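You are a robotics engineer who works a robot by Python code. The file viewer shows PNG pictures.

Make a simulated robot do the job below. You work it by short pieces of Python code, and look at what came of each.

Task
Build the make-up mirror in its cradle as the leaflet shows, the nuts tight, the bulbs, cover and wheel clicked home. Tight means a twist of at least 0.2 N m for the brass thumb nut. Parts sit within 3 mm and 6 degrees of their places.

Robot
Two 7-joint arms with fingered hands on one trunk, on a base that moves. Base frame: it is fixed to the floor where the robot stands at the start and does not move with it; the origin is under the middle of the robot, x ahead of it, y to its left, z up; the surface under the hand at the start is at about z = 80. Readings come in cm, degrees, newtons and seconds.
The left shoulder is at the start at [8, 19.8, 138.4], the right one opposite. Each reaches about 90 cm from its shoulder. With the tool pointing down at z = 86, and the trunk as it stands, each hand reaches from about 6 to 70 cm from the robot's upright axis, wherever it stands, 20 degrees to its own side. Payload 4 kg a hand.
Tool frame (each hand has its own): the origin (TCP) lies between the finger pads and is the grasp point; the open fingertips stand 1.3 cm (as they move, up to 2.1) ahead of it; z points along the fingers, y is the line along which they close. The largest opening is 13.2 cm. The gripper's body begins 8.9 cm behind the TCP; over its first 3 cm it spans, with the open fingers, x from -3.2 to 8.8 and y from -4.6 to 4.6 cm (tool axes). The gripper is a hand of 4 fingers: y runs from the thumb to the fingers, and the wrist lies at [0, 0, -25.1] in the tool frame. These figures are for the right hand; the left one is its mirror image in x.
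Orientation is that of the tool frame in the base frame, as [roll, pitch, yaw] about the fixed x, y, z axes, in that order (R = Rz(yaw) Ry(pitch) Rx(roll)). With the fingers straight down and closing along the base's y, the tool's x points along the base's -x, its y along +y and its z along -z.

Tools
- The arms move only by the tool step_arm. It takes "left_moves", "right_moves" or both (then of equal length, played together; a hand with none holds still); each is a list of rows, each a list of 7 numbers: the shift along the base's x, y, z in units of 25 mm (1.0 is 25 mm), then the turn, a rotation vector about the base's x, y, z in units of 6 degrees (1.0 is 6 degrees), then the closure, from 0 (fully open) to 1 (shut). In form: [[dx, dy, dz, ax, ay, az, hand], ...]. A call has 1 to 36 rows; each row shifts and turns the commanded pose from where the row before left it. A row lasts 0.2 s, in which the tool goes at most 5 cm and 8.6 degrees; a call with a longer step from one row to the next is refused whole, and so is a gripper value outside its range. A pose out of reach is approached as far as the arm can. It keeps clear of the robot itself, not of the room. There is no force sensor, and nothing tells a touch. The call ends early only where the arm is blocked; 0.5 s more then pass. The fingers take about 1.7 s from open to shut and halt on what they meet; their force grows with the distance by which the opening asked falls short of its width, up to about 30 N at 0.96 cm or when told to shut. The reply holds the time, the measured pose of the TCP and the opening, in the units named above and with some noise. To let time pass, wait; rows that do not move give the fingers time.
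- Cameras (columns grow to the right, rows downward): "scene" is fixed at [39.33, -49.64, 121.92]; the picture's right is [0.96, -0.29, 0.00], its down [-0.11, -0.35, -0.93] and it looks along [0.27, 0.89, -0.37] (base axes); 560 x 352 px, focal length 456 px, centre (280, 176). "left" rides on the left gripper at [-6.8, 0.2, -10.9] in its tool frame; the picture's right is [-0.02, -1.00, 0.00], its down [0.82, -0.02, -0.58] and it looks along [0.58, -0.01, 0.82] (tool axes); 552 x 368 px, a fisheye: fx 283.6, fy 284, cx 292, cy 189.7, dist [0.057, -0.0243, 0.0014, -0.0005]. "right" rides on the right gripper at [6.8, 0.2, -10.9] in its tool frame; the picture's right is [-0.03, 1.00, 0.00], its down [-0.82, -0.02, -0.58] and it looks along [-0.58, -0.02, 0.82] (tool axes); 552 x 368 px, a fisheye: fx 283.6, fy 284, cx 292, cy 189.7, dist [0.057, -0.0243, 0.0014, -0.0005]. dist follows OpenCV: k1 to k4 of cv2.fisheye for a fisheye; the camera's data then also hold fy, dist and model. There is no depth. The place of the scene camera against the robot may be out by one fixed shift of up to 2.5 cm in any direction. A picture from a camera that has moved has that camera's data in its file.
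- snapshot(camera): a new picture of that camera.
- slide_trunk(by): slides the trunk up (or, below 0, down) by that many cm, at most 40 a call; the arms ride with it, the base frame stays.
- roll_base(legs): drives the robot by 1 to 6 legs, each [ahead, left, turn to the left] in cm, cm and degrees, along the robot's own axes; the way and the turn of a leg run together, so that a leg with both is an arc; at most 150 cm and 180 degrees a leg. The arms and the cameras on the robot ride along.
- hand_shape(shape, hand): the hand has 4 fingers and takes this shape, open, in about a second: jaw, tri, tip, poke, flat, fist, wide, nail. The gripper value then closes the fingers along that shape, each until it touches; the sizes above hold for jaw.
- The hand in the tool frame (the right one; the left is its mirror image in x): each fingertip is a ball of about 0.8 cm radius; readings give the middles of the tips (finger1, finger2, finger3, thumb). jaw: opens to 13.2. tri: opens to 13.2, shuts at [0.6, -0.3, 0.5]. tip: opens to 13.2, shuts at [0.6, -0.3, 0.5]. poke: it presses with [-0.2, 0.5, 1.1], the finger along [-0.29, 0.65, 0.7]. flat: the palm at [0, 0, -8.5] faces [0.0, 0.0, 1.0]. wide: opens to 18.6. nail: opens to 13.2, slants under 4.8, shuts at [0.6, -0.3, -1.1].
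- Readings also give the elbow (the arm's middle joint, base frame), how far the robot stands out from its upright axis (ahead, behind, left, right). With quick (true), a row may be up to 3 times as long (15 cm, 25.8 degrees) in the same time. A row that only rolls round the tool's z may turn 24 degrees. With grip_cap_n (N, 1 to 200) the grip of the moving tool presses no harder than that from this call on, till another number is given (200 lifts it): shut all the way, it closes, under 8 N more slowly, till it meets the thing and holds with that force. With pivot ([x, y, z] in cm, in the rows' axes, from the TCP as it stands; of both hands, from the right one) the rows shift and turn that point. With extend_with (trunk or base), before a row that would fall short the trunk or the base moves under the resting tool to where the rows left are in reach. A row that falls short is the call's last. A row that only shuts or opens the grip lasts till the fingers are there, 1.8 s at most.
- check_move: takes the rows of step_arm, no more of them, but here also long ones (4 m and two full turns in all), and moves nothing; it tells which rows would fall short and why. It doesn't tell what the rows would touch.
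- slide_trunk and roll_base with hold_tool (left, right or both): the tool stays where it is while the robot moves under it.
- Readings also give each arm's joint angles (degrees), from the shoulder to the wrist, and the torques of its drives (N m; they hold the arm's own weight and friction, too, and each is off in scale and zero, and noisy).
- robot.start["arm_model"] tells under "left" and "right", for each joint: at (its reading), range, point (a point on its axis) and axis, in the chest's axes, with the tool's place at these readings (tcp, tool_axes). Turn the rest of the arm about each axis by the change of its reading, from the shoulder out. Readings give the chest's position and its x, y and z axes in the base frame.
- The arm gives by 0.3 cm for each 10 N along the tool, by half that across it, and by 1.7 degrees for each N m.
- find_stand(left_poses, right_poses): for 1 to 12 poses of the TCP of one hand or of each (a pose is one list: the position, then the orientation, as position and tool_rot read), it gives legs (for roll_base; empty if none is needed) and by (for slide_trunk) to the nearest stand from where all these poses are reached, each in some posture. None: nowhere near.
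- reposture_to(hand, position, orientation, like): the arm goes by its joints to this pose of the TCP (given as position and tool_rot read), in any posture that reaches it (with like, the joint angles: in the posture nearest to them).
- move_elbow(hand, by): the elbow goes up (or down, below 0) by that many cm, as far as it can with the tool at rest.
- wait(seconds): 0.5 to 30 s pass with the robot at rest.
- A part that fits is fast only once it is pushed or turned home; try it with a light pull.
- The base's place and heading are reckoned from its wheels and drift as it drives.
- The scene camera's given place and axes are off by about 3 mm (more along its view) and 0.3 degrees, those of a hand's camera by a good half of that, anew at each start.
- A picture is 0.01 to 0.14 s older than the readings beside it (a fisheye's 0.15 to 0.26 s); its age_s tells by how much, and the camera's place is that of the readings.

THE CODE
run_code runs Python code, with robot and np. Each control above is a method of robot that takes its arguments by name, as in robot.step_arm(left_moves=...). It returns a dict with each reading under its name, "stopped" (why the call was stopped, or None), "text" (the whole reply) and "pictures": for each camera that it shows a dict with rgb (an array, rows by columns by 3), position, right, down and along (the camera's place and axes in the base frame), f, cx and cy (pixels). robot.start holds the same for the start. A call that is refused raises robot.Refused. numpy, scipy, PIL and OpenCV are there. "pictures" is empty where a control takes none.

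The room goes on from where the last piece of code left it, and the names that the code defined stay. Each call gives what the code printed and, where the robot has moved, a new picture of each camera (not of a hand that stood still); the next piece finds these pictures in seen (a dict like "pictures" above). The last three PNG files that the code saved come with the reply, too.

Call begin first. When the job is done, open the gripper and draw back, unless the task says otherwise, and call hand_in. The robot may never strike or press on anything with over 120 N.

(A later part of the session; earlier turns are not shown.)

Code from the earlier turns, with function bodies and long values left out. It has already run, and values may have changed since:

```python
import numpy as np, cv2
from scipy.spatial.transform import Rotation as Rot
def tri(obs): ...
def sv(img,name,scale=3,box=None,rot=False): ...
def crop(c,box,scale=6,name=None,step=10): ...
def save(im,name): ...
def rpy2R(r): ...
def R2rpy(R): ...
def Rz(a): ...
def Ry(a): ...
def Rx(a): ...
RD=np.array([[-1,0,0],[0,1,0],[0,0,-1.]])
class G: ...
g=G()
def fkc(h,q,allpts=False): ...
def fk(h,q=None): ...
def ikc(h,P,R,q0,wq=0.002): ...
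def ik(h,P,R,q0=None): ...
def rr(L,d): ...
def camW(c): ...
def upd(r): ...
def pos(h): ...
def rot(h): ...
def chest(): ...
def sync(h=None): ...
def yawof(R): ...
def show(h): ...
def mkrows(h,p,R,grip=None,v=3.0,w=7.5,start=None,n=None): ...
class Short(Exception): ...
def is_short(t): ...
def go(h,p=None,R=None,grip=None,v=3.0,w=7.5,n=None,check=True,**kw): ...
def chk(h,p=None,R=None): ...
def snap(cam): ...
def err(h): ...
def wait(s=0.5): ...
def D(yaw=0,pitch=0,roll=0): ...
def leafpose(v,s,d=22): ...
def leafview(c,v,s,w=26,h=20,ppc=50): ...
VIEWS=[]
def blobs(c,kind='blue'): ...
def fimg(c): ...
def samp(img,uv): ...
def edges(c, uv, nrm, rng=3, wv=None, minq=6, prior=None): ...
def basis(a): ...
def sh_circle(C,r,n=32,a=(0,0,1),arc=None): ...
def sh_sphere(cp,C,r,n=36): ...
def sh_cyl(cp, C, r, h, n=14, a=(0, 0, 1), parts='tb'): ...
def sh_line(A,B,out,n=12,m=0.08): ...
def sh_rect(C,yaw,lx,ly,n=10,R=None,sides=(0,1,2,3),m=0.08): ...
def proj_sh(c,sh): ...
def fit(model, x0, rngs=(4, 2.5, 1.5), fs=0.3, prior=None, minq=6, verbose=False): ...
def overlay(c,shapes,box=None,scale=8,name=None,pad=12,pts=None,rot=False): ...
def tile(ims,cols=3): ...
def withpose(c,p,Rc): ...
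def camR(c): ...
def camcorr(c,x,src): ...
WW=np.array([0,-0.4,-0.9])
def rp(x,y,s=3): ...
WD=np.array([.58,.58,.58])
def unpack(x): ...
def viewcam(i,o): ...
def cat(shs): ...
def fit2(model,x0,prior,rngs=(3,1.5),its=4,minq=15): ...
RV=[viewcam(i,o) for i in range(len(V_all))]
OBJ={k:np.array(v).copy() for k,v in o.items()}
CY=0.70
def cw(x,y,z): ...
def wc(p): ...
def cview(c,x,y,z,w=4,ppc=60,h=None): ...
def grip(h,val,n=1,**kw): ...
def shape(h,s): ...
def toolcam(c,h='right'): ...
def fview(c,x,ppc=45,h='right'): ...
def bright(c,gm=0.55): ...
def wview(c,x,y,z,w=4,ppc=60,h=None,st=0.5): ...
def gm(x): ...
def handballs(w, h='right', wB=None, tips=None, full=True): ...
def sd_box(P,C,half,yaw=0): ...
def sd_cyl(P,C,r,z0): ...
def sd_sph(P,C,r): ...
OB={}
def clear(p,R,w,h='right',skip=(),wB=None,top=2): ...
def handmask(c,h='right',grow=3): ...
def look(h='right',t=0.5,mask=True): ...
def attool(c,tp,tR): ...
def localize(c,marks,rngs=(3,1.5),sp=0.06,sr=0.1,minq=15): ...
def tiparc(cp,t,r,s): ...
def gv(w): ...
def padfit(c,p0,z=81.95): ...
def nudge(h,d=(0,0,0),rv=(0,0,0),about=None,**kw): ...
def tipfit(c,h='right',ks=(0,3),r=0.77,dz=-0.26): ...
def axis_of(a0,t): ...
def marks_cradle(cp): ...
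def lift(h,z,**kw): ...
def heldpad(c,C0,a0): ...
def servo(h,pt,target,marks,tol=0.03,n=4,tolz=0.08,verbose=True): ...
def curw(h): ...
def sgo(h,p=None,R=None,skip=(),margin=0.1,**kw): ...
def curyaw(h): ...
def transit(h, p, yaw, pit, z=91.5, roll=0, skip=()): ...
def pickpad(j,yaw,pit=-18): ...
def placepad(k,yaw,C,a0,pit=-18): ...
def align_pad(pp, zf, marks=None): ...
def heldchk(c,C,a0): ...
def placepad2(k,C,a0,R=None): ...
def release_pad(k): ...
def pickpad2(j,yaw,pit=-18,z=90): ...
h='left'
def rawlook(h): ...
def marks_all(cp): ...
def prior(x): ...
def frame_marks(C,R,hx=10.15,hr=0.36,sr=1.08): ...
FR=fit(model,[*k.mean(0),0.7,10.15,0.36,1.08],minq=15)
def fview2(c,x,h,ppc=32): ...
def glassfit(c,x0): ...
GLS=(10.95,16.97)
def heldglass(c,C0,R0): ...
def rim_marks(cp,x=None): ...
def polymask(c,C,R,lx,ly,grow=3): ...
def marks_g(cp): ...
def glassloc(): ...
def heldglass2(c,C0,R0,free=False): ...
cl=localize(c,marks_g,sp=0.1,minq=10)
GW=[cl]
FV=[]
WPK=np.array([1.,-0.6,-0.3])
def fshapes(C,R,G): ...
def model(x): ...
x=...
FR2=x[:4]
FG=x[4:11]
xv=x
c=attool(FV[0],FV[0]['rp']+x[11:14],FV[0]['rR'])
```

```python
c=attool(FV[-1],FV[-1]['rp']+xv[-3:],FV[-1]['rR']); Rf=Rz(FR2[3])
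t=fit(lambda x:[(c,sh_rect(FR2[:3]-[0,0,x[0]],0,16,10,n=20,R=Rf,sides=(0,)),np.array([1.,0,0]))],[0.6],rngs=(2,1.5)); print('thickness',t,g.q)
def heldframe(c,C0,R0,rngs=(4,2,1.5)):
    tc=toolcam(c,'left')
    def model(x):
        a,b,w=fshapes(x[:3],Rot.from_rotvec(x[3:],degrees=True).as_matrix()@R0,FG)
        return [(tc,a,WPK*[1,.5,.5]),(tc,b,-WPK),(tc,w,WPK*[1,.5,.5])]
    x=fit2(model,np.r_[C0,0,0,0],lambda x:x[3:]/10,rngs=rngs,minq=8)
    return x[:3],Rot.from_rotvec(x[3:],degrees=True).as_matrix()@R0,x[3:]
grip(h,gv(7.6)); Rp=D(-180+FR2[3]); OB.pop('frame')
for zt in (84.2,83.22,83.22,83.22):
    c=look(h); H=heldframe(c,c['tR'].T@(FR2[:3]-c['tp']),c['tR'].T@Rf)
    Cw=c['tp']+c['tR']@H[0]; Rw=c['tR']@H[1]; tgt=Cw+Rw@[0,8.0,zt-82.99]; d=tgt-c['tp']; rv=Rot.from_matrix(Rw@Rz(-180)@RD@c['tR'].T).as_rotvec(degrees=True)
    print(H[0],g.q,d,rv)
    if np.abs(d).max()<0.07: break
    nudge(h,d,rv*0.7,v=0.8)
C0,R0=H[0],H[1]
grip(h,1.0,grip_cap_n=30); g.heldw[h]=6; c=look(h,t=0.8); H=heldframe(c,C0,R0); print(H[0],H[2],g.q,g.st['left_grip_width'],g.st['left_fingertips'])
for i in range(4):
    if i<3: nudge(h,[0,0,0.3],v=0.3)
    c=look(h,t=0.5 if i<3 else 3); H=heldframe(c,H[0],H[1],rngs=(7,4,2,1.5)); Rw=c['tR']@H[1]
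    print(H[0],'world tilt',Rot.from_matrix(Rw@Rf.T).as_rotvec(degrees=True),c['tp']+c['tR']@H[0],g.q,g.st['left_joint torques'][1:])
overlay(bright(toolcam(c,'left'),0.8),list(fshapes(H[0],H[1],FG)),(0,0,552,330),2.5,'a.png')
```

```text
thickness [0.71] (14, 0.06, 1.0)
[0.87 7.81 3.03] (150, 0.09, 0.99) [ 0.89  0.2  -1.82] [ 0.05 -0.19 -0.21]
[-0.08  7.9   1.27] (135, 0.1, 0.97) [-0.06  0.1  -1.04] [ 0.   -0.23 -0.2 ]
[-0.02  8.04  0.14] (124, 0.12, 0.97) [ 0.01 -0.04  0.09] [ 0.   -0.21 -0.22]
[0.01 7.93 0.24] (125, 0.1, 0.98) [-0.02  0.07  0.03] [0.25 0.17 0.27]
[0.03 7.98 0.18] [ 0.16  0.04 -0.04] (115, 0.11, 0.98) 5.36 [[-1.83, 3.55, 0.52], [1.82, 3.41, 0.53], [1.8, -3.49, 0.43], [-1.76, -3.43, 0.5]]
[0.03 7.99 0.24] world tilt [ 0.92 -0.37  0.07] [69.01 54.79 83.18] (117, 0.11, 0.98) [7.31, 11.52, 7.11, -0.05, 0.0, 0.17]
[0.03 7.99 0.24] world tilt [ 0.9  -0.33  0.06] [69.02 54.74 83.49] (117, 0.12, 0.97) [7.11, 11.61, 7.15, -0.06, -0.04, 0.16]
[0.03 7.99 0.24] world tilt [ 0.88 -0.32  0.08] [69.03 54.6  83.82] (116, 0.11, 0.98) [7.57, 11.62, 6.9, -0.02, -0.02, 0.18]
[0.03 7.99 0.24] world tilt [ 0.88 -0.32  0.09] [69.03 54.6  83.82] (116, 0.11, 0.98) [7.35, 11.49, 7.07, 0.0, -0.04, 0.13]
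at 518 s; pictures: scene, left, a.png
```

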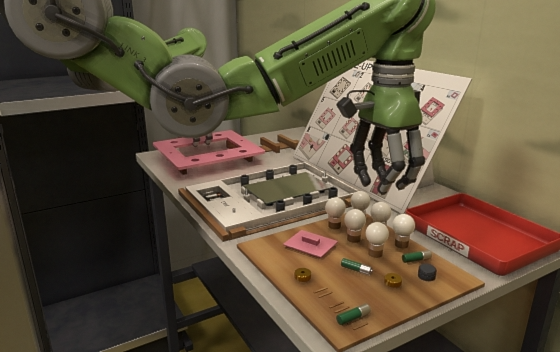

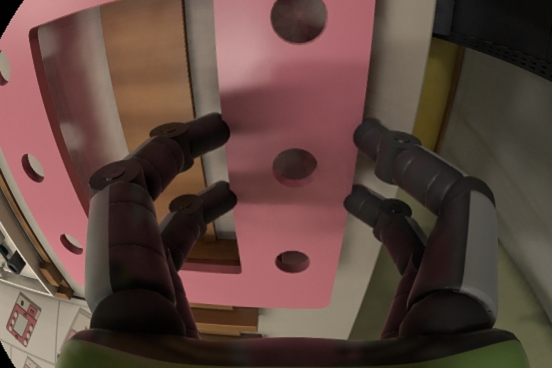

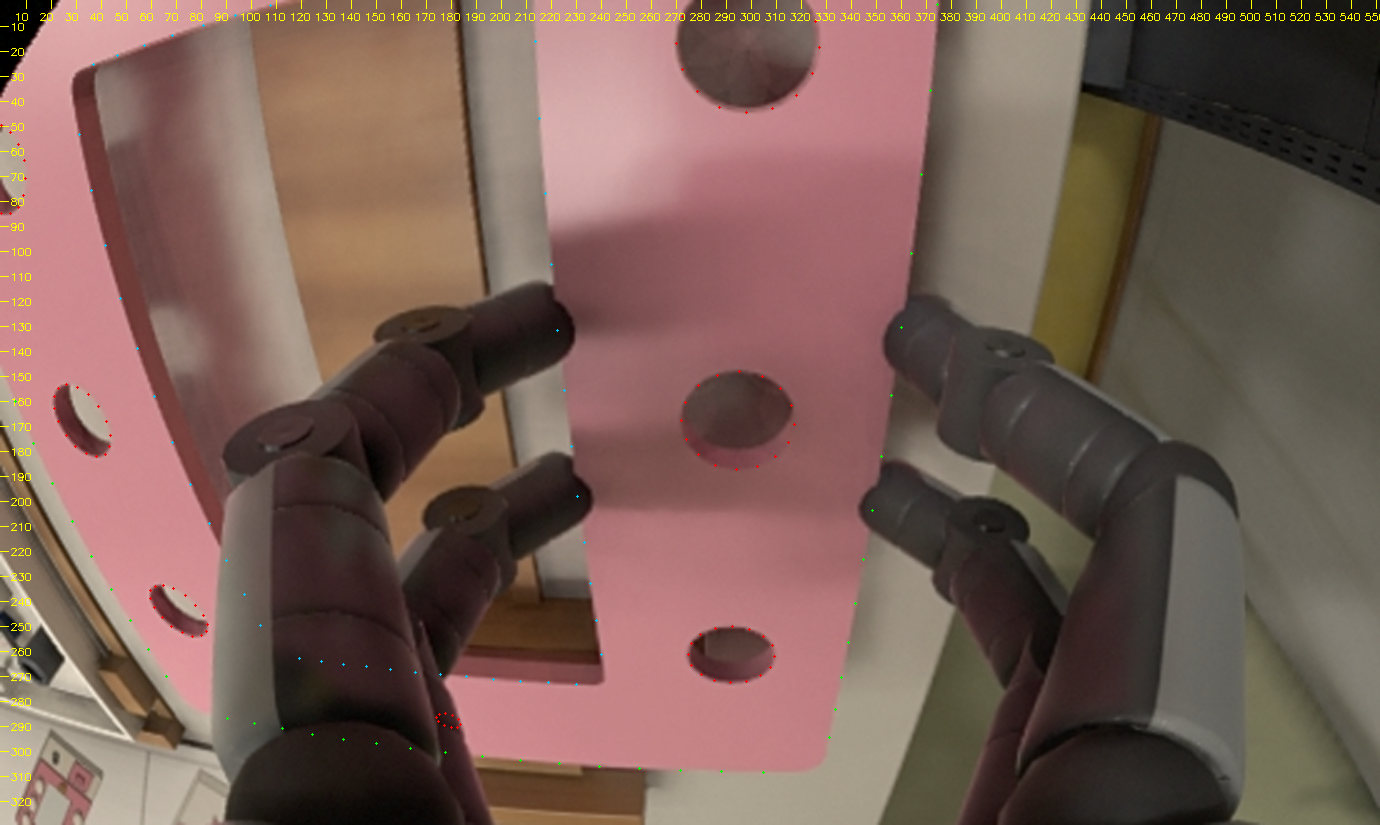

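```python
HF=H; Rt=Rz(CY)@HF[1].T; print(yawof(Rt))
lift(h,87,v=0.8)
tgt=cw(0,0,86.6)-Rt@HF[0]; print(tgt)
sgo(h,[71,50,tgt[2]],Rt,v=1.2,margin=0.8)
sgo(h,tgt,Rt,v=1.2,margin=0.8); c=look(h); H=heldframe(c,HF[0],HF[1]); print(H[0],H[2],g.q); show(h)
sv(bright(c,0.8)['rgb'],'a.png',3,rot=True)
```

```text
[  -0.15   -1.33 -179.62]
[76.1  31.74 86.72]
[0.03 7.99 0.28] [ 0.28  0.03 -0.06] (122, 0.1, 0.94)
left t 526.2 pos [76.07 31.8  86.68] rv [  -0.15   -1.25 -179.39] w 5.37 q [-14.9, -17.9, 59.1, 59.1, 44.4, -124.5, -30.3] chest z 136.28
at 526 s; pictures: scene, left, a.png
```

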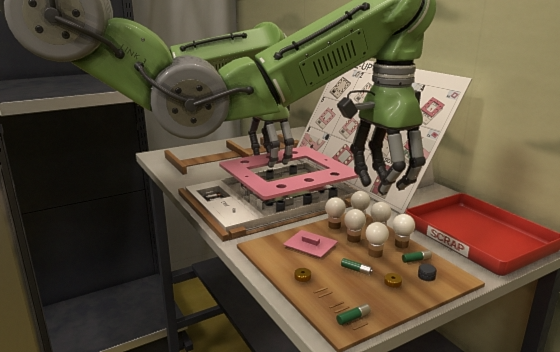

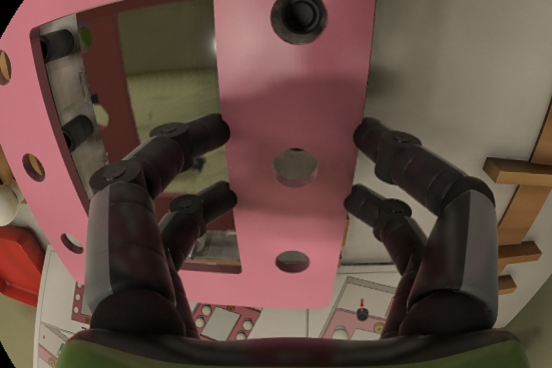

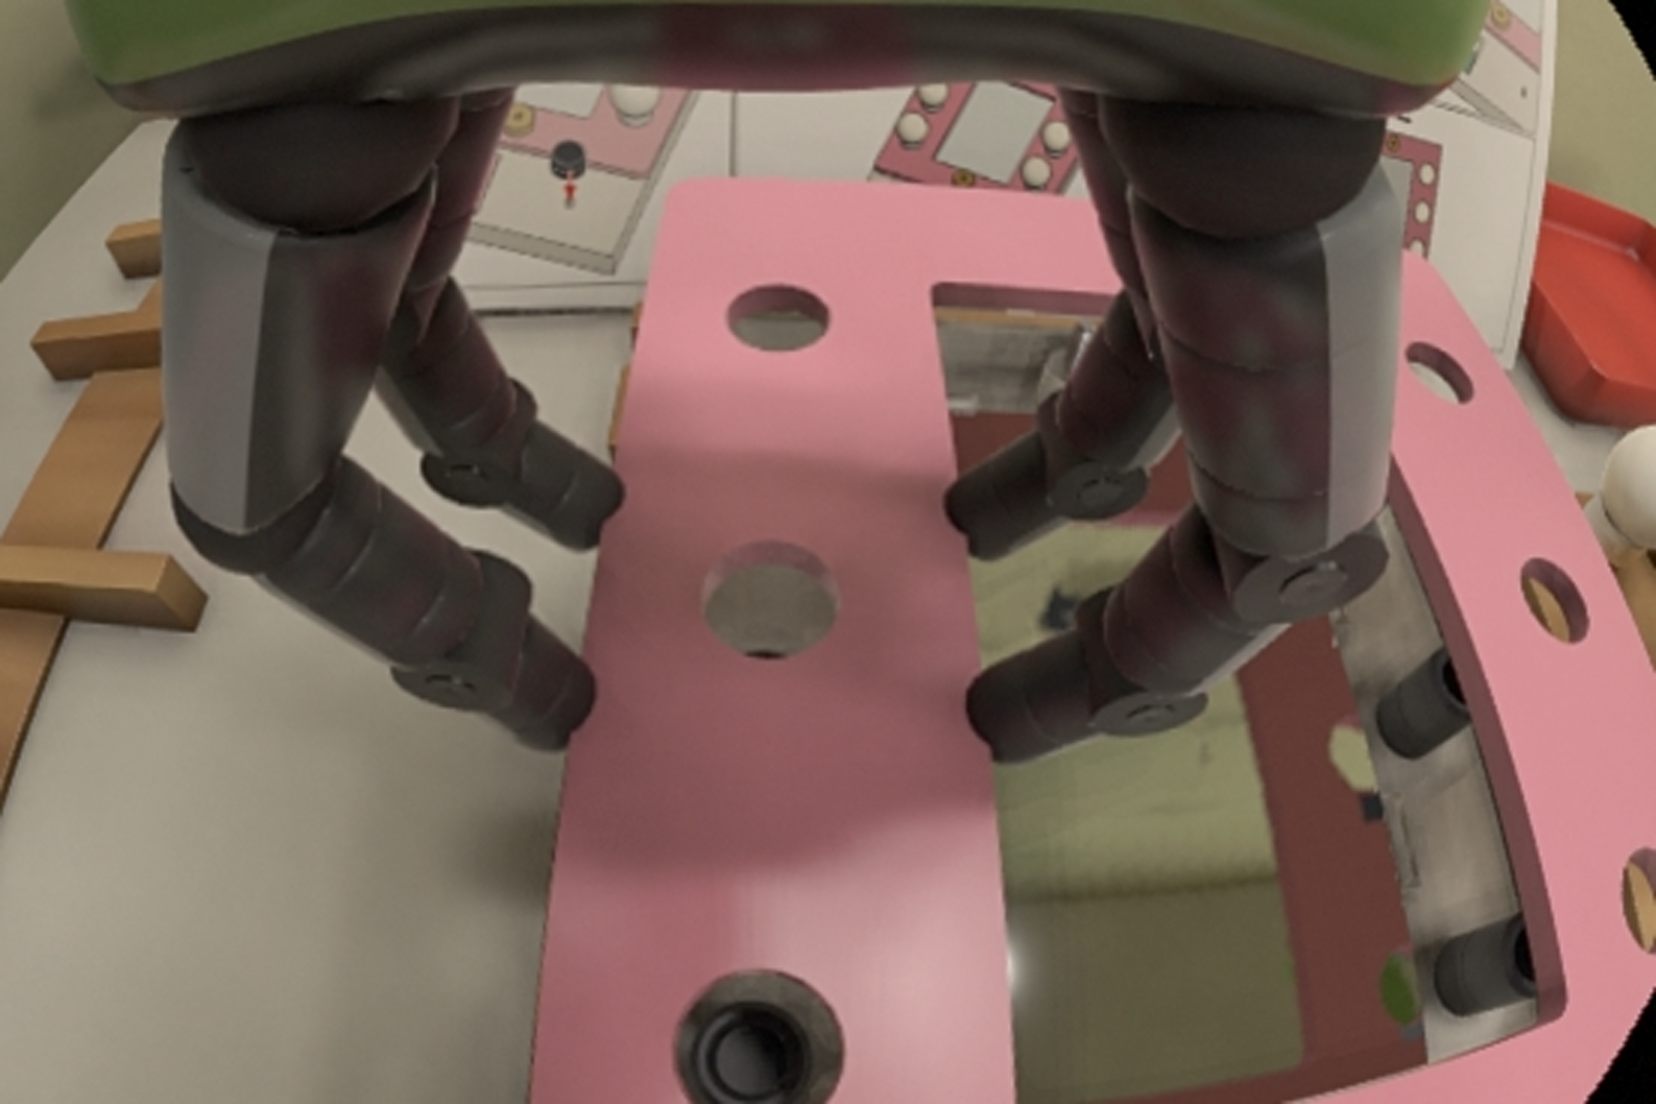

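```python
sync('right'); shape('right','jaw')
sgo('right',[75,3,94],D(90),margin=1); show('right'); sync('left')
cr=look('right'); sv(bright(cr,0.9)['rgb'],'a.png',3,rot=True)
```

```text
right t 530.2 pos [75.11  3.   93.87] rv [-0.16  0.47 90.1 ] w 13.21 q [-0.7, -23.2, 65.3, 67.6, 124.6, 141.5, -55.2] chest z 137.65
at 531 s; pictures: scene, right, a.png
```

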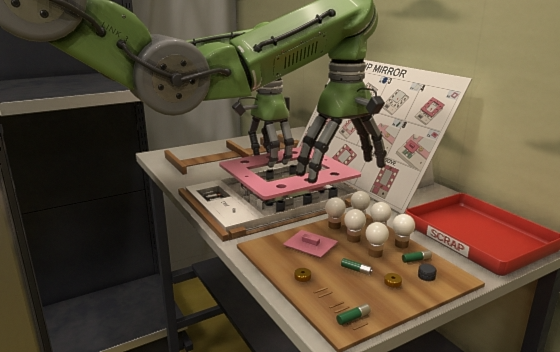

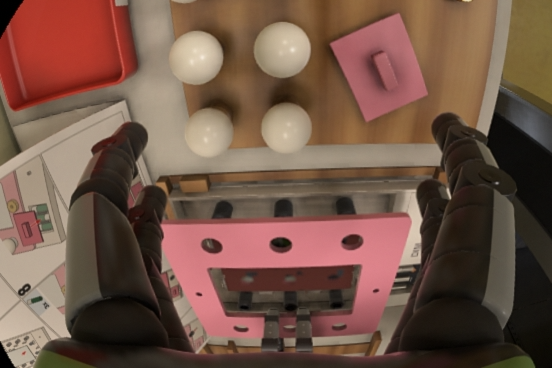

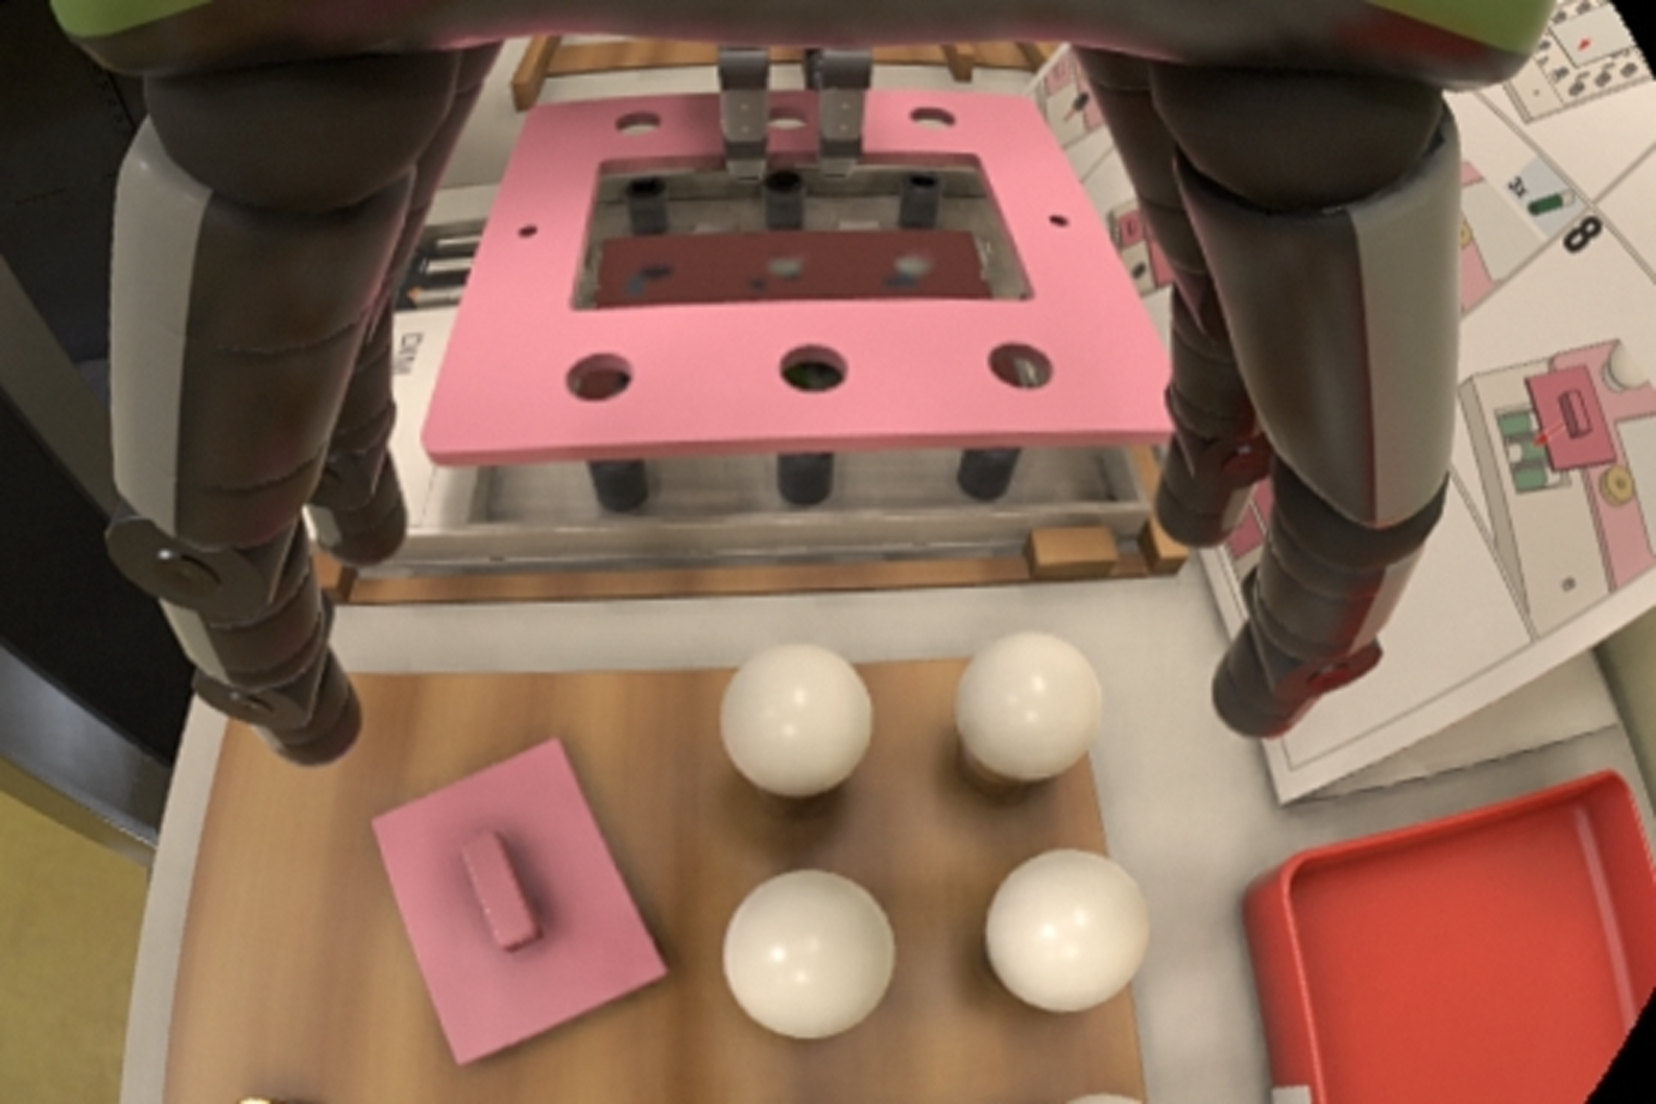

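```python
FT=0.72
def visible_past_frame(cp,P,C,R):
    # True where the sight line from cp to P misses the frame
    ok=np.ones(len(P),bool); a=R.T@(cp-C); B=(P-C)@R; hid=[]
    for z in (0,-FT):
        t=(z-a[2])/(B[:,2]-a[2]); Q=a+t[:,None]*(B-a); m=0.08
        out=(np.abs(Q[:,0])>12+m)|(np.abs(Q[:,1])>11+m)|((np.abs(Q[:,0])<8-m)&(np.abs(Q[:,1])<5-m))|(t>1)
        for sx in (-1,0,1):
            for sy in (-1,1): out|=np.hypot(Q[:,0]-sx*6.59,Q[:,1]-sy*8.2)<1.06-m
        ok&=out
    return ok
def sel(sh,k): return tuple(a[k] for a in sh)
def frame_top_marks(cp,C,R):
    a,b,w=fshapes(C,R,FG); l=R.T@(cp-C)
    near=(b[2]@R*(l-(b[0]-C)@R)).sum(1)>0   # side wall faces the camera: silhouette is the bottom edge
    b=(b[0]-np.outer(near,R[:,2])*FT,b[1],b[2])
    return [(a,WPK*[1,.5,.5]),(b,-WPK),(w,WPK*[1,.5,.5])]
def joint(cL,cR,H,verbose=True):
    KS={}
    def parts(x):
        L=attool(cL,cL['rp']+x[0:3],Rot.from_rotvec(x[3:6],degrees=True).as_matrix()@cL['rR'])
        Rr=attool(cR,cR['rp']+x[6:9],Rot.from_rotvec(x[9:12],degrees=True).as_matrix()@cR['rR'])
        Ch=H[0]+x[12:15]; Rh=Rot.from_rotvec(x[15:18],degrees=True).as_matrix()@H[1]
        return L,Rr,L['tp']+L['tR']@Ch,L['tR']@Rh
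    def model(x):
        L,Rr,C,R=parts(x); out=[]
        for nm,c in (('L',L),('R',Rr)):
            cp=c['position']; out+=[(c,sh,wv) for sh,wv in frame_top_marks(cp,C,R)]
            so=cat([sh_cyl(cp,[*p,83.0],0.99,2.35,24) for p in OBJ['sock']])
            if nm not in KS: KS[nm]=visible_past_frame(cp,so[0],C,R)
            out.append((c,sel(so,KS[nm]),WD))
            if nm=='L':
                si=cat([sh_circle([*p,83.0],SIR,24) for p in OBJ['sock'][3:]])
                if 'i' not in KS: KS['i']=visible_past_frame(cp,si[0],C,R)
                out.append((c,sel(si,KS['i']),WD))
        cp=Rr['position']
        out.append((Rr,cat([sh_sphere(cp,p,1.888,16) for p in OBJ['bulbs']]),WW))
        out.append((Rr,sh_rect(OBJ['cov'][:3],*OBJ['cov'][3:],n=8),np.array([0,0,-1.])))
        return out
    x=fit2(model,np.zeros(18),lambda x:np.r_[x[0:3]/0.1,x[3:6]/0.15,x[6:9]/0.1,x[9:12]/0.15,x[12:15]/0.1,x[15:18]/1]*0.4,rngs=(3,2,1.5),minq=7)
    L,Rr,C,R=parts(x); rv=Rot.from_matrix(Rz(CY)@R.T).as_rotvec(degrees=True)
    if verbose: print('frame',wc(C),'rv',rv,g.q,'dL',x[:6],'dR',x[6:9],'tq',g.st['left_joint torques'][1:4])
    g.J=(L,Rr,model(x)); return C,rv,(L['tR'].T@(C-L['tp']),L['tR'].T@R)
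SIR=fit(lambda x:[(c,cat([sh_circle([*p,83.0],x[0],16) for p in OBJ['sock']]),WD) for c in RV[11:]],[0.72],rngs=(2,1.5),minq=5)[0]; print(SIR,g.q)
cL=look('left'); C,rv,H2=joint(cL,cr,H); print(H2[0])
overlay(bright(g.J[1],0.8),[m[1] for m in g.J[2] if m[0] is g.J[2][-1][0] and len(m[1][0])],(130,0,450,350),4,'a.png')
overlay(bright(g.J[0],0.6),[m[1] for m in g.J[2] if m[0] is g.J[2][0][0] and len(m[1][0])],(0,0,400,320),4,'b.png')
```

```text
0.6429058109180931 (510, 0.41, 0.68)
frame [ 0.11 -0.1  86.5 ] rv [ 0.01 -0.03 -0.16] (682, 0.15, 0.87) dL [ 0.14 -0.08 -0.01 -0.27  0.05 -0.13] dR [ 0.01 -0.03  0.03] tq [8.53, 12.46, 7.13]
[0.03 7.99 0.29]
at 531 s; pictures: scene, a.png, b.png
```

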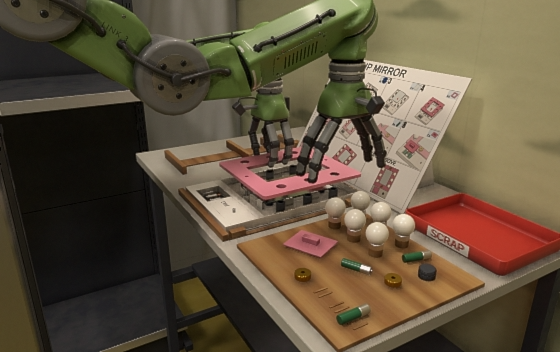

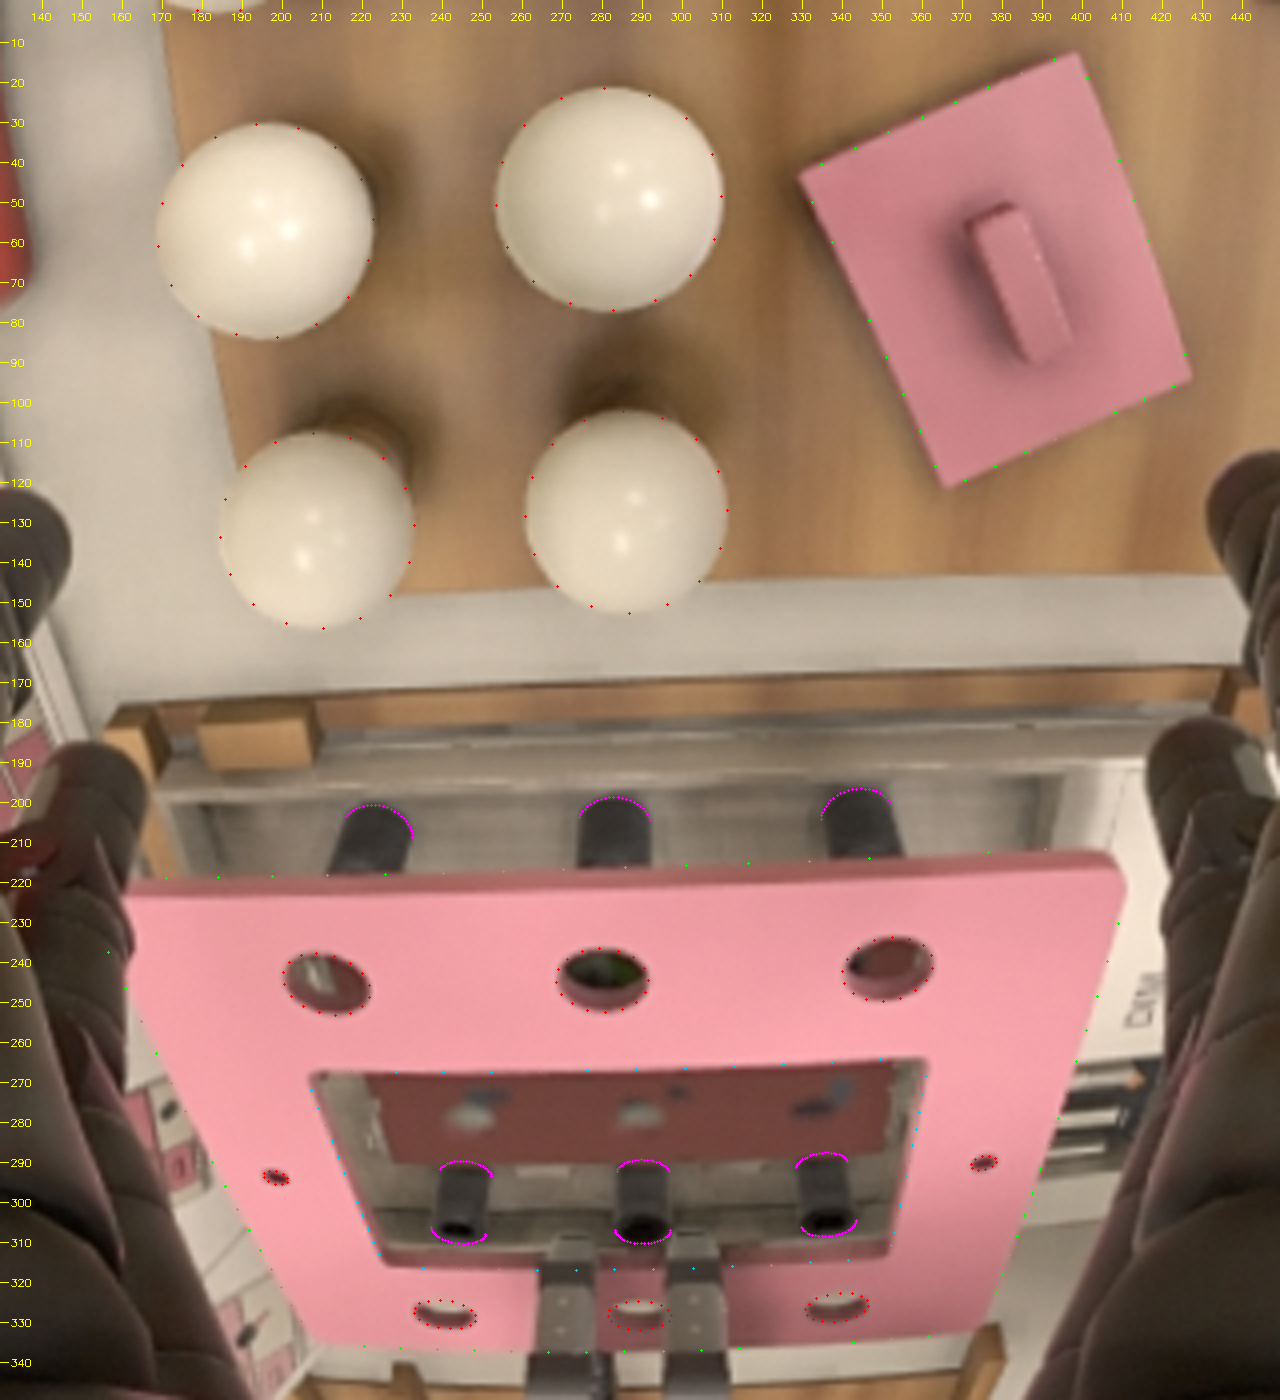

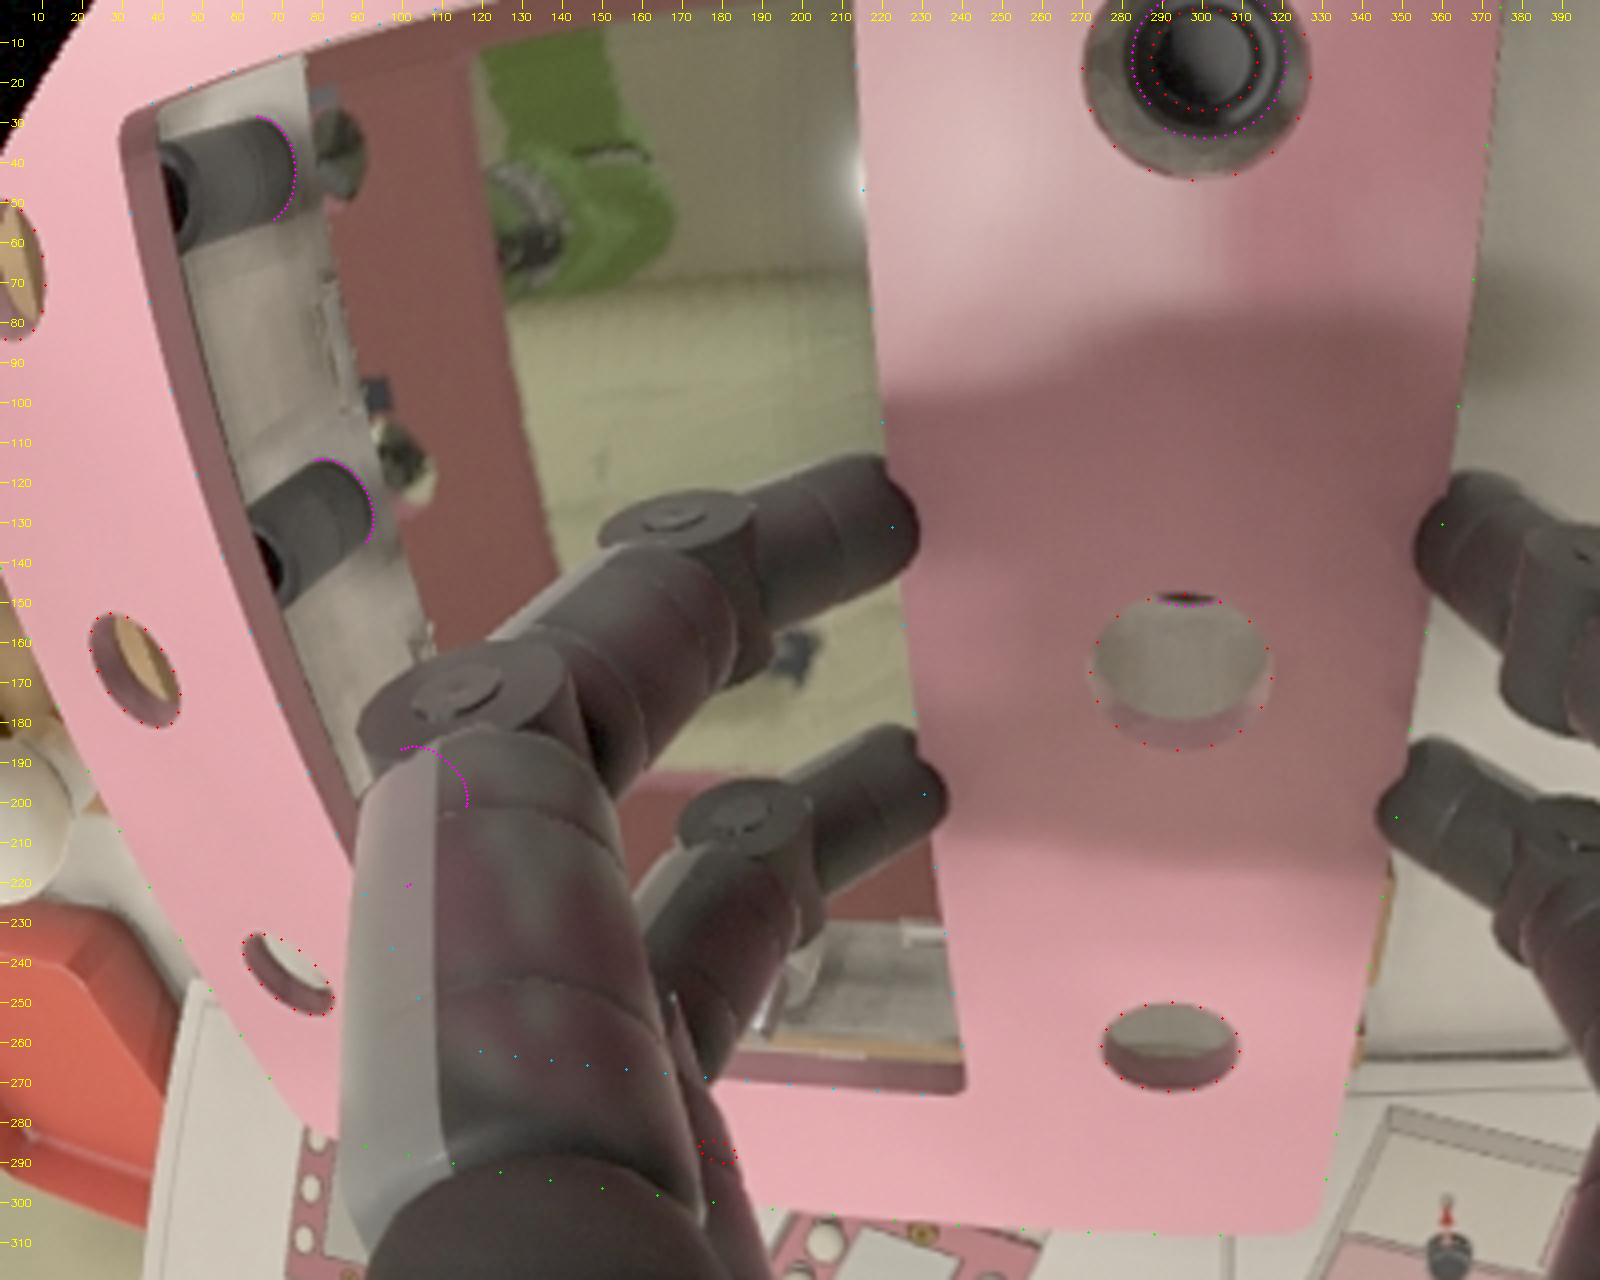

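```python
def fstep(zt,gain=0.8):
    global C,rv,H2
    d=(cw(0,0,zt)-C)*[gain,gain,1]; nudge('left',d,rv*gain,about=H2[0],v=0.4)
    cL=look('left'); cr=look('right',t=0); C,rv,H2n=joint(cL,cr,H2); 
    print('      inhand',H2n[0],Rot.from_matrix(H2n[1]@HF[1].T).as_rotvec(degrees=True),'lag',err('left')[0]); H2=H2n
for zt in (85.3,85.2,85.1): fstep(zt)
for zt in (84.8,84.5,84.2,83.95):
    if np.linalg.norm(wc(C)[:2])>0.12 or np.abs(rv[:2]).max()>0.9: print('hold'); break
    fstep(zt,0.6)
sv(bright(g.J[1],0.9)['rgb'],'a.png',4,box=(130,160,450,350),rot=True)
```

```text
frame [ 0.07 -0.03 85.19] rv [ 0.02 -0.08 -0.17] (626, 0.17, 0.9) dL [ 0.14 -0.11 -0.02 -0.25  0.12 -0.04] dR [ 0.01 -0.01  0.03] tq [8.62, 12.29, 6.94]
      inhand [0.04 8.   0.3 ] [ 0.22  0.04 -0.02] lag [-0.   -0.03 -0.1 ]
frame [ 0.08  0.   85.28] rv [-0.06 -0.05 -0.15] (617, 0.15, 0.9) dL [ 0.09 -0.08 -0.02 -0.16  0.07 -0.09] dR [ 0.   -0.03  0.02] tq [8.81, 12.53, 7.23]
      inhand [0.04 7.99 0.3 ] [ 0.23  0.04 -0.02] lag [ 0.11 -0.03  0.04]
frame [ 0.03 -0.01 85.12] rv [ 0.02 -0.05 -0.18] (618, 0.16, 0.88) dL [ 0.14 -0.1  -0.05 -0.2   0.05 -0.07] dR [-0.   -0.03  0.03] tq [8.58, 12.43, 7.11]
      inhand [0.04 7.99 0.29] [ 0.17  0.05 -0.06] lag [ 0.13 -0.15  0.03]
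frame [-0.04  0.06 84.78] rv [ 0.23 -0.04  0.4 ] (608, 0.16, 0.88) dL [ 0.13 -0.08 -0.1  -0.24  0.14 -0.03] dR [ 0.02 -0.03  0.02] tq [8.46, 12.41, 7.1]
      inhand [0.05 7.99 0.29] [ 0.17  0.04 -0.05] lag [ 0.06 -0.02  0.07]
frame [-0.05  0.03 84.56] rv [-0.24 -0.21 -0.14] (618, 0.16, 0.9) dL [ 0.11 -0.08 -0.03 -0.19  0.12 -0.16] dR [ 0.03 -0.05  0.03] tq [8.73, 12.53, 6.97]
      inhand [0.04 7.99 0.28] [ 0.23  0.01 -0.05] lag [ 0.04 -0.09  0.15]
frame [-0.12  0.05 84.2 ] rv [-0.31  0.22  0.3 ] (587, 0.14, 0.89) dL [ 0.08 -0.03  0.02 -0.08  0.09 -0.03] dR [ 0.01 -0.06  0.03] tq [8.35, 12.27, 7.24]
      inhand [0.04 7.98 0.27] [ 0.24 -0.   -0.06] lag [-0.03 -0.09  0.03]
hold
at 538 s; pictures: scene, left, a.png
```

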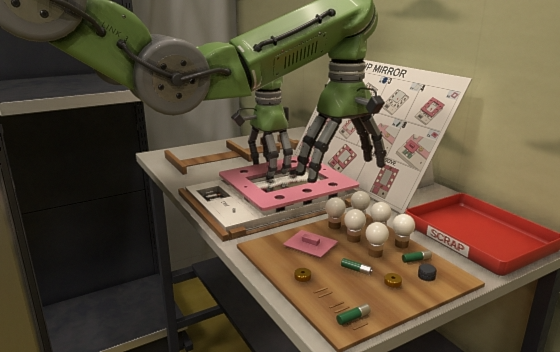

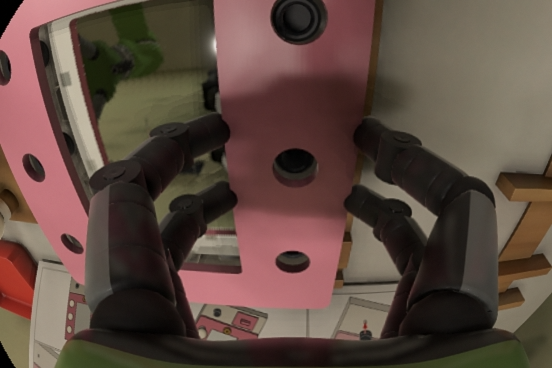

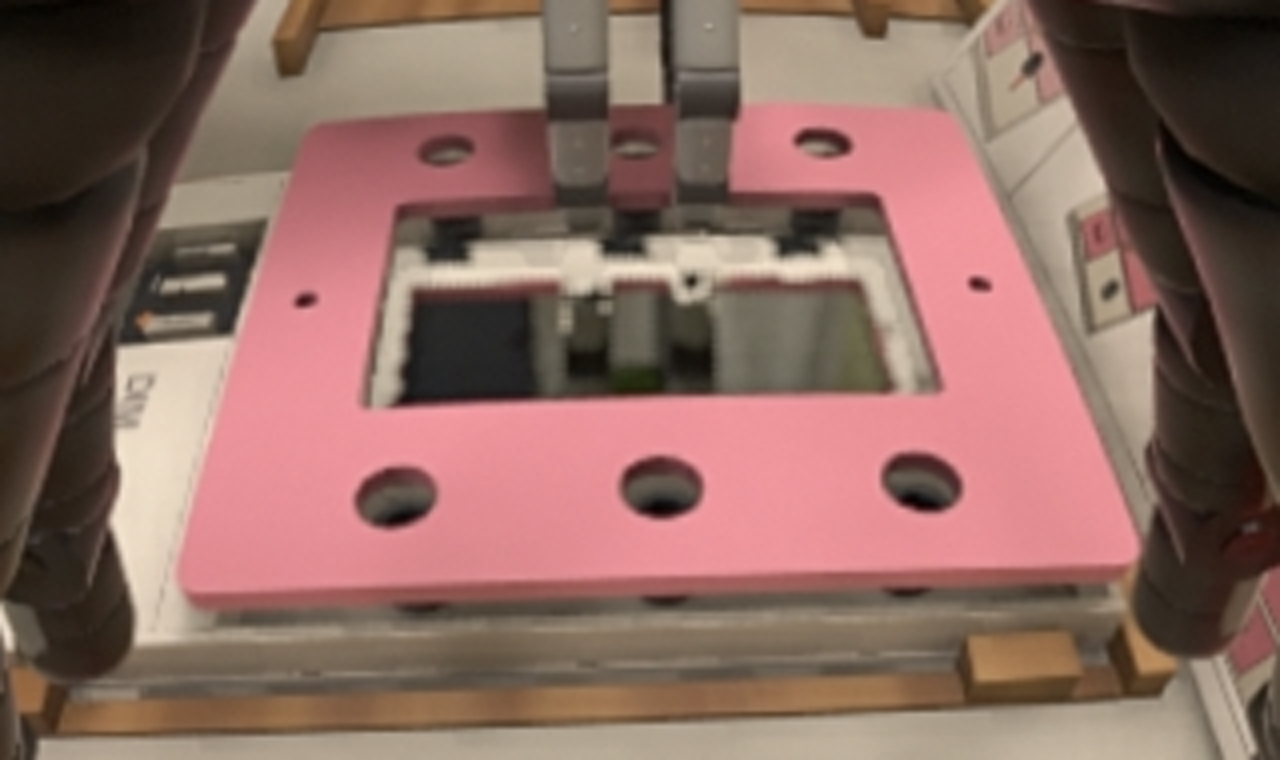

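```python
for zt in (84.0,83.85,83.6,83.4,83.2):
    fstep(zt,0.6)
    if C[2]-zt>0.2 or np.abs(rv[:2]).max()>0.9: print('hold'); break
sv(bright(g.J[1],0.9)['rgb'],'a.png',4,box=(130,160,450,350),rot=True)
```

```text
frame [-0.03 -0.02 83.96] rv [0.3  0.1  0.06] (585, 0.16, 0.9) dL [ 0.06 -0.06  0.01 -0.15  0.11 -0.08] dR [ 0.01 -0.03  0.03] tq [8.95, 12.13, 7.37]
      inhand [0.04 7.99 0.28] [ 0.23 -0.   -0.05] lag [ 0.05 -0.08  0.04]
frame [-0.1  -0.01 84.08] rv [-0.21 -0.1  -0.13] (599, 0.18, 0.85) dL [-0.   -0.07  0.13 -0.02  0.19  0.1 ] dR [ 0.02 -0.11  0.05] tq [8.63, 12.04, 7.41]
      inhand [0.04 7.99 0.28] [ 0.28  0.   -0.07] lag [ 0.04 -0.05  0.1 ]
hold
at 540 s; pictures: scene, left, a.png
```

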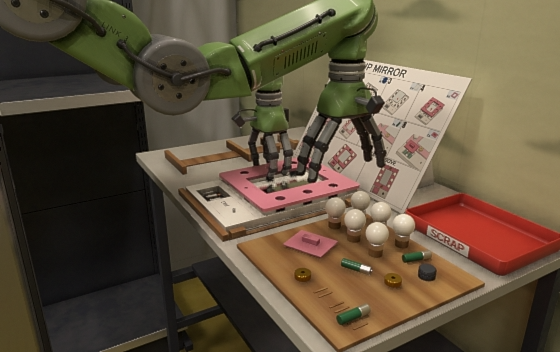

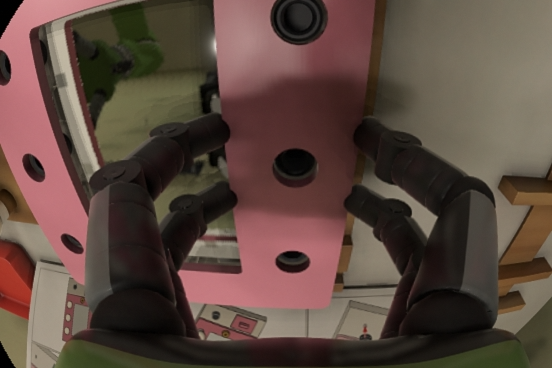

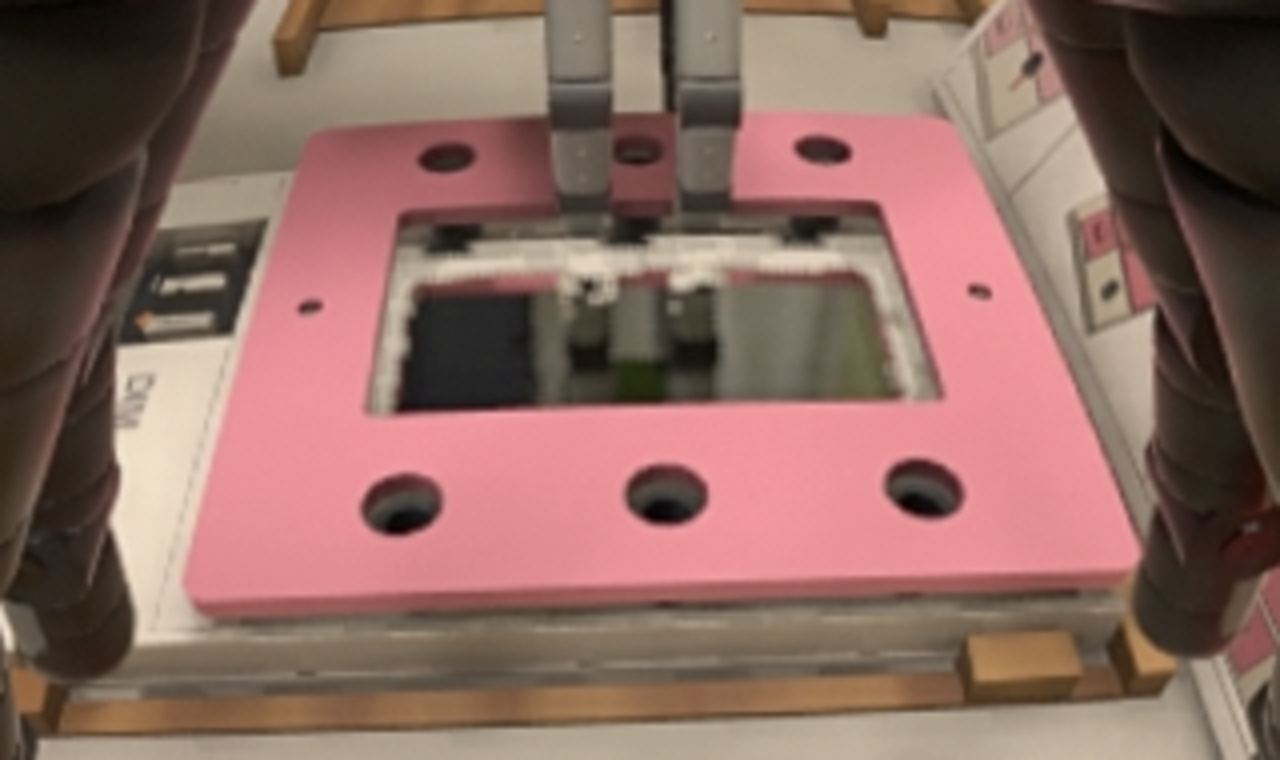

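```python
Rv=[v for v in VIEWS if v['hand']=='right' and abs(v['rp'][1]-3)<0.3 and abs(v['rp'][2]-93.9)<0.3]; Lv=[v for v in VIEWS if v['hand']=='left'][-9:]
print(len(Rv),[v['rp'] for v in Rv[::4]],[v['rp'] for v in Lv[:2]])
_=joint(Lv[1],Rv[1],H2); RFIX=g.J[1]
def frame_from_right(cr,cL,H):
    c=attool(cr,RFIX['tp'],RFIX['tR']); C0=cL['rp']+[0.12,-0.08,-0.02]+cL['rR']@H[0]; R0=Rx(-0.2)@Ry(0.1)@Rz(-0.08)@cL['rR']@H[1]
    def model(x): return [(c,sh,wv) for sh,wv in frame_top_marks(c['position'],C0+x[:3],Rot.from_rotvec(x[3:],degrees=True).as_matrix()@R0)]
    x=fit2(model,np.zeros(6),lambda x:np.r_[x[:3]/0.05,x[3:]/0.1]*0.4,rngs=(2.5,1.5),minq=7)
    C=C0+x[:3]; R=Rot.from_rotvec(x[3:],degrees=True).as_matrix()@R0; rv=Rot.from_matrix(Rz(CY)@R.T).as_rotvec(degrees=True)
    print('frame',wc(C),'rv',rv,g.q,'dx',x); return C,rv
for a,b in zip(Rv[-9:],Lv): C,rv=frame_from_right(a,b,H2)
```

```text
Traceback (most recent call last):
  File "code71", line 2, in <module>
    Rv=[v for v in VIEWS if v['hand']=='right' and abs(v['rp'][1]-3)<0.3 and abs(v['rp'][2]-93.9)<0.3]; Lv=[v for v in VIEWS if v['hand']=='left'][-9:]
                                                       ~^^^^^^
KeyError: 'rp'
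at 540 s; pictures: none, as the robot has not moved
```

```python
Rv=[v for v in VIEWS if 'rp' in v and v['hand']=='right' and abs(v['rp'][1]-3)<0.3 and abs(v['rp'][2]-93.9)<0.3]; Lv=[v for v in VIEWS if v['hand']=='left'][-9:]
print(len(Rv),[v['rp'] for v in Rv[::4]],[v['rp'] for v in Lv[:2]])
_=joint(Lv[1],Rv[1],H2); RFIX=g.J[1]
def frame_from_right(cr,cL,H):
    c=attool(cr,RFIX['tp'],RFIX['tR']); C0=cL['rp']+[0.12,-0.08,-0.02]+cL['rR']@H[0]; R0=Rx(-0.2)@Ry(0.1)@Rz(-0.08)@cL['rR']@H[1]
    def model(x): return [(c,sh,wv) for sh,wv in frame_top_marks(c['position'],C0+x[:3],Rot.from_rotvec(x[3:],degrees=True).as_matrix()@R0)]
    x=fit2(model,np.zeros(6),lambda x:np.r_[x[:3]/0.05,x[3:]/0.1]*0.4,rngs=(2.5,1.5),minq=7)
    C=C0+x[:3]; R=Rot.from_rotvec(x[3:],degrees=True).as_matrix()@R0; rv=Rot.from_matrix(Rz(CY)@R.T).as_rotvec(degrees=True)
    print('frame',wc(C),'rv',rv,g.q,'dx',x); return C,rv
for a,b in zip(Rv[-9:],Lv): C,rv=frame_from_right(a,b,H2)
```

```text
9 [array([75.08,  3.01, 93.88]), array([75.07,  3.05, 93.92]), array([75.08,  3.05, 93.92])] [array([76.04, 31.73, 86.65]), array([76.  , 31.82, 85.36])]
frame [ 0.07 -0.03 85.19] rv [ 0.02 -0.08 -0.17] (626, 0.17, 0.9) dL [ 0.14 -0.11 -0.03 -0.25  0.12 -0.04] dR [ 0.01 -0.01  0.03] tq [8.63, 12.04, 7.41]
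frame [ 0.12 -0.07 86.45] rv [ 0.02 -0.03 -0.08] (199, 0.12, 0.92) dx [ 0.01  0.02 -0.01 -0.1  -0.08 -0.17]
frame [ 0.07  0.01 85.15] rv [-0.02 -0.05 -0.11] (200, 0.13, 0.95) dx [ 0.01  0.01 -0.03 -0.07 -0.05 -0.06]
frame [ 0.08  0.04 85.23] rv [-0.   -0.05 -0.12] (200, 0.14, 0.97) dx [-0.04  0.03 -0.05 -0.08 -0.08 -0.09]
frame [ 0.03  0.03 85.07] rv [ 0.01 -0.04 -0.14] (203, 0.14, 0.95) dx [ 0.01  0.02 -0.06 -0.1  -0.11 -0.05]
frame [-0.07  0.07 84.71] rv [ 0.16 -0.03  0.44] (205, 0.15, 0.95) dx [-0.01  0.01 -0.12 -0.08 -0.   -0.02]
frame [-0.03  0.04 84.43] rv [-0.13 -0.11 -0.11] (201, 0.17, 0.98) dx [-0.02  0.01 -0.12 -0.15 -0.08 -0.13]
frame [-0.1   0.02 84.06] rv [-0.09  0.28  0.4 ] (215, 0.12, 0.95) dx [-0.02  0.02 -0.09 -0.14 -0.06 -0.07]
frame [-0.03 -0.03 83.85] rv [0.38 0.18 0.08] (216, 0.14, 0.99) dx [-0.07  0.01 -0.05 -0.08 -0.07 -0.04]
frame [-0.02  0.01 83.79] rv [0.07 0.05 0.1 ] (216, 0.15, 0.99) dx [-0.03  0.03 -0.14 -0.11 -0.05 -0.05]
at 540 s; pictures: none, as the robot has not moved
```

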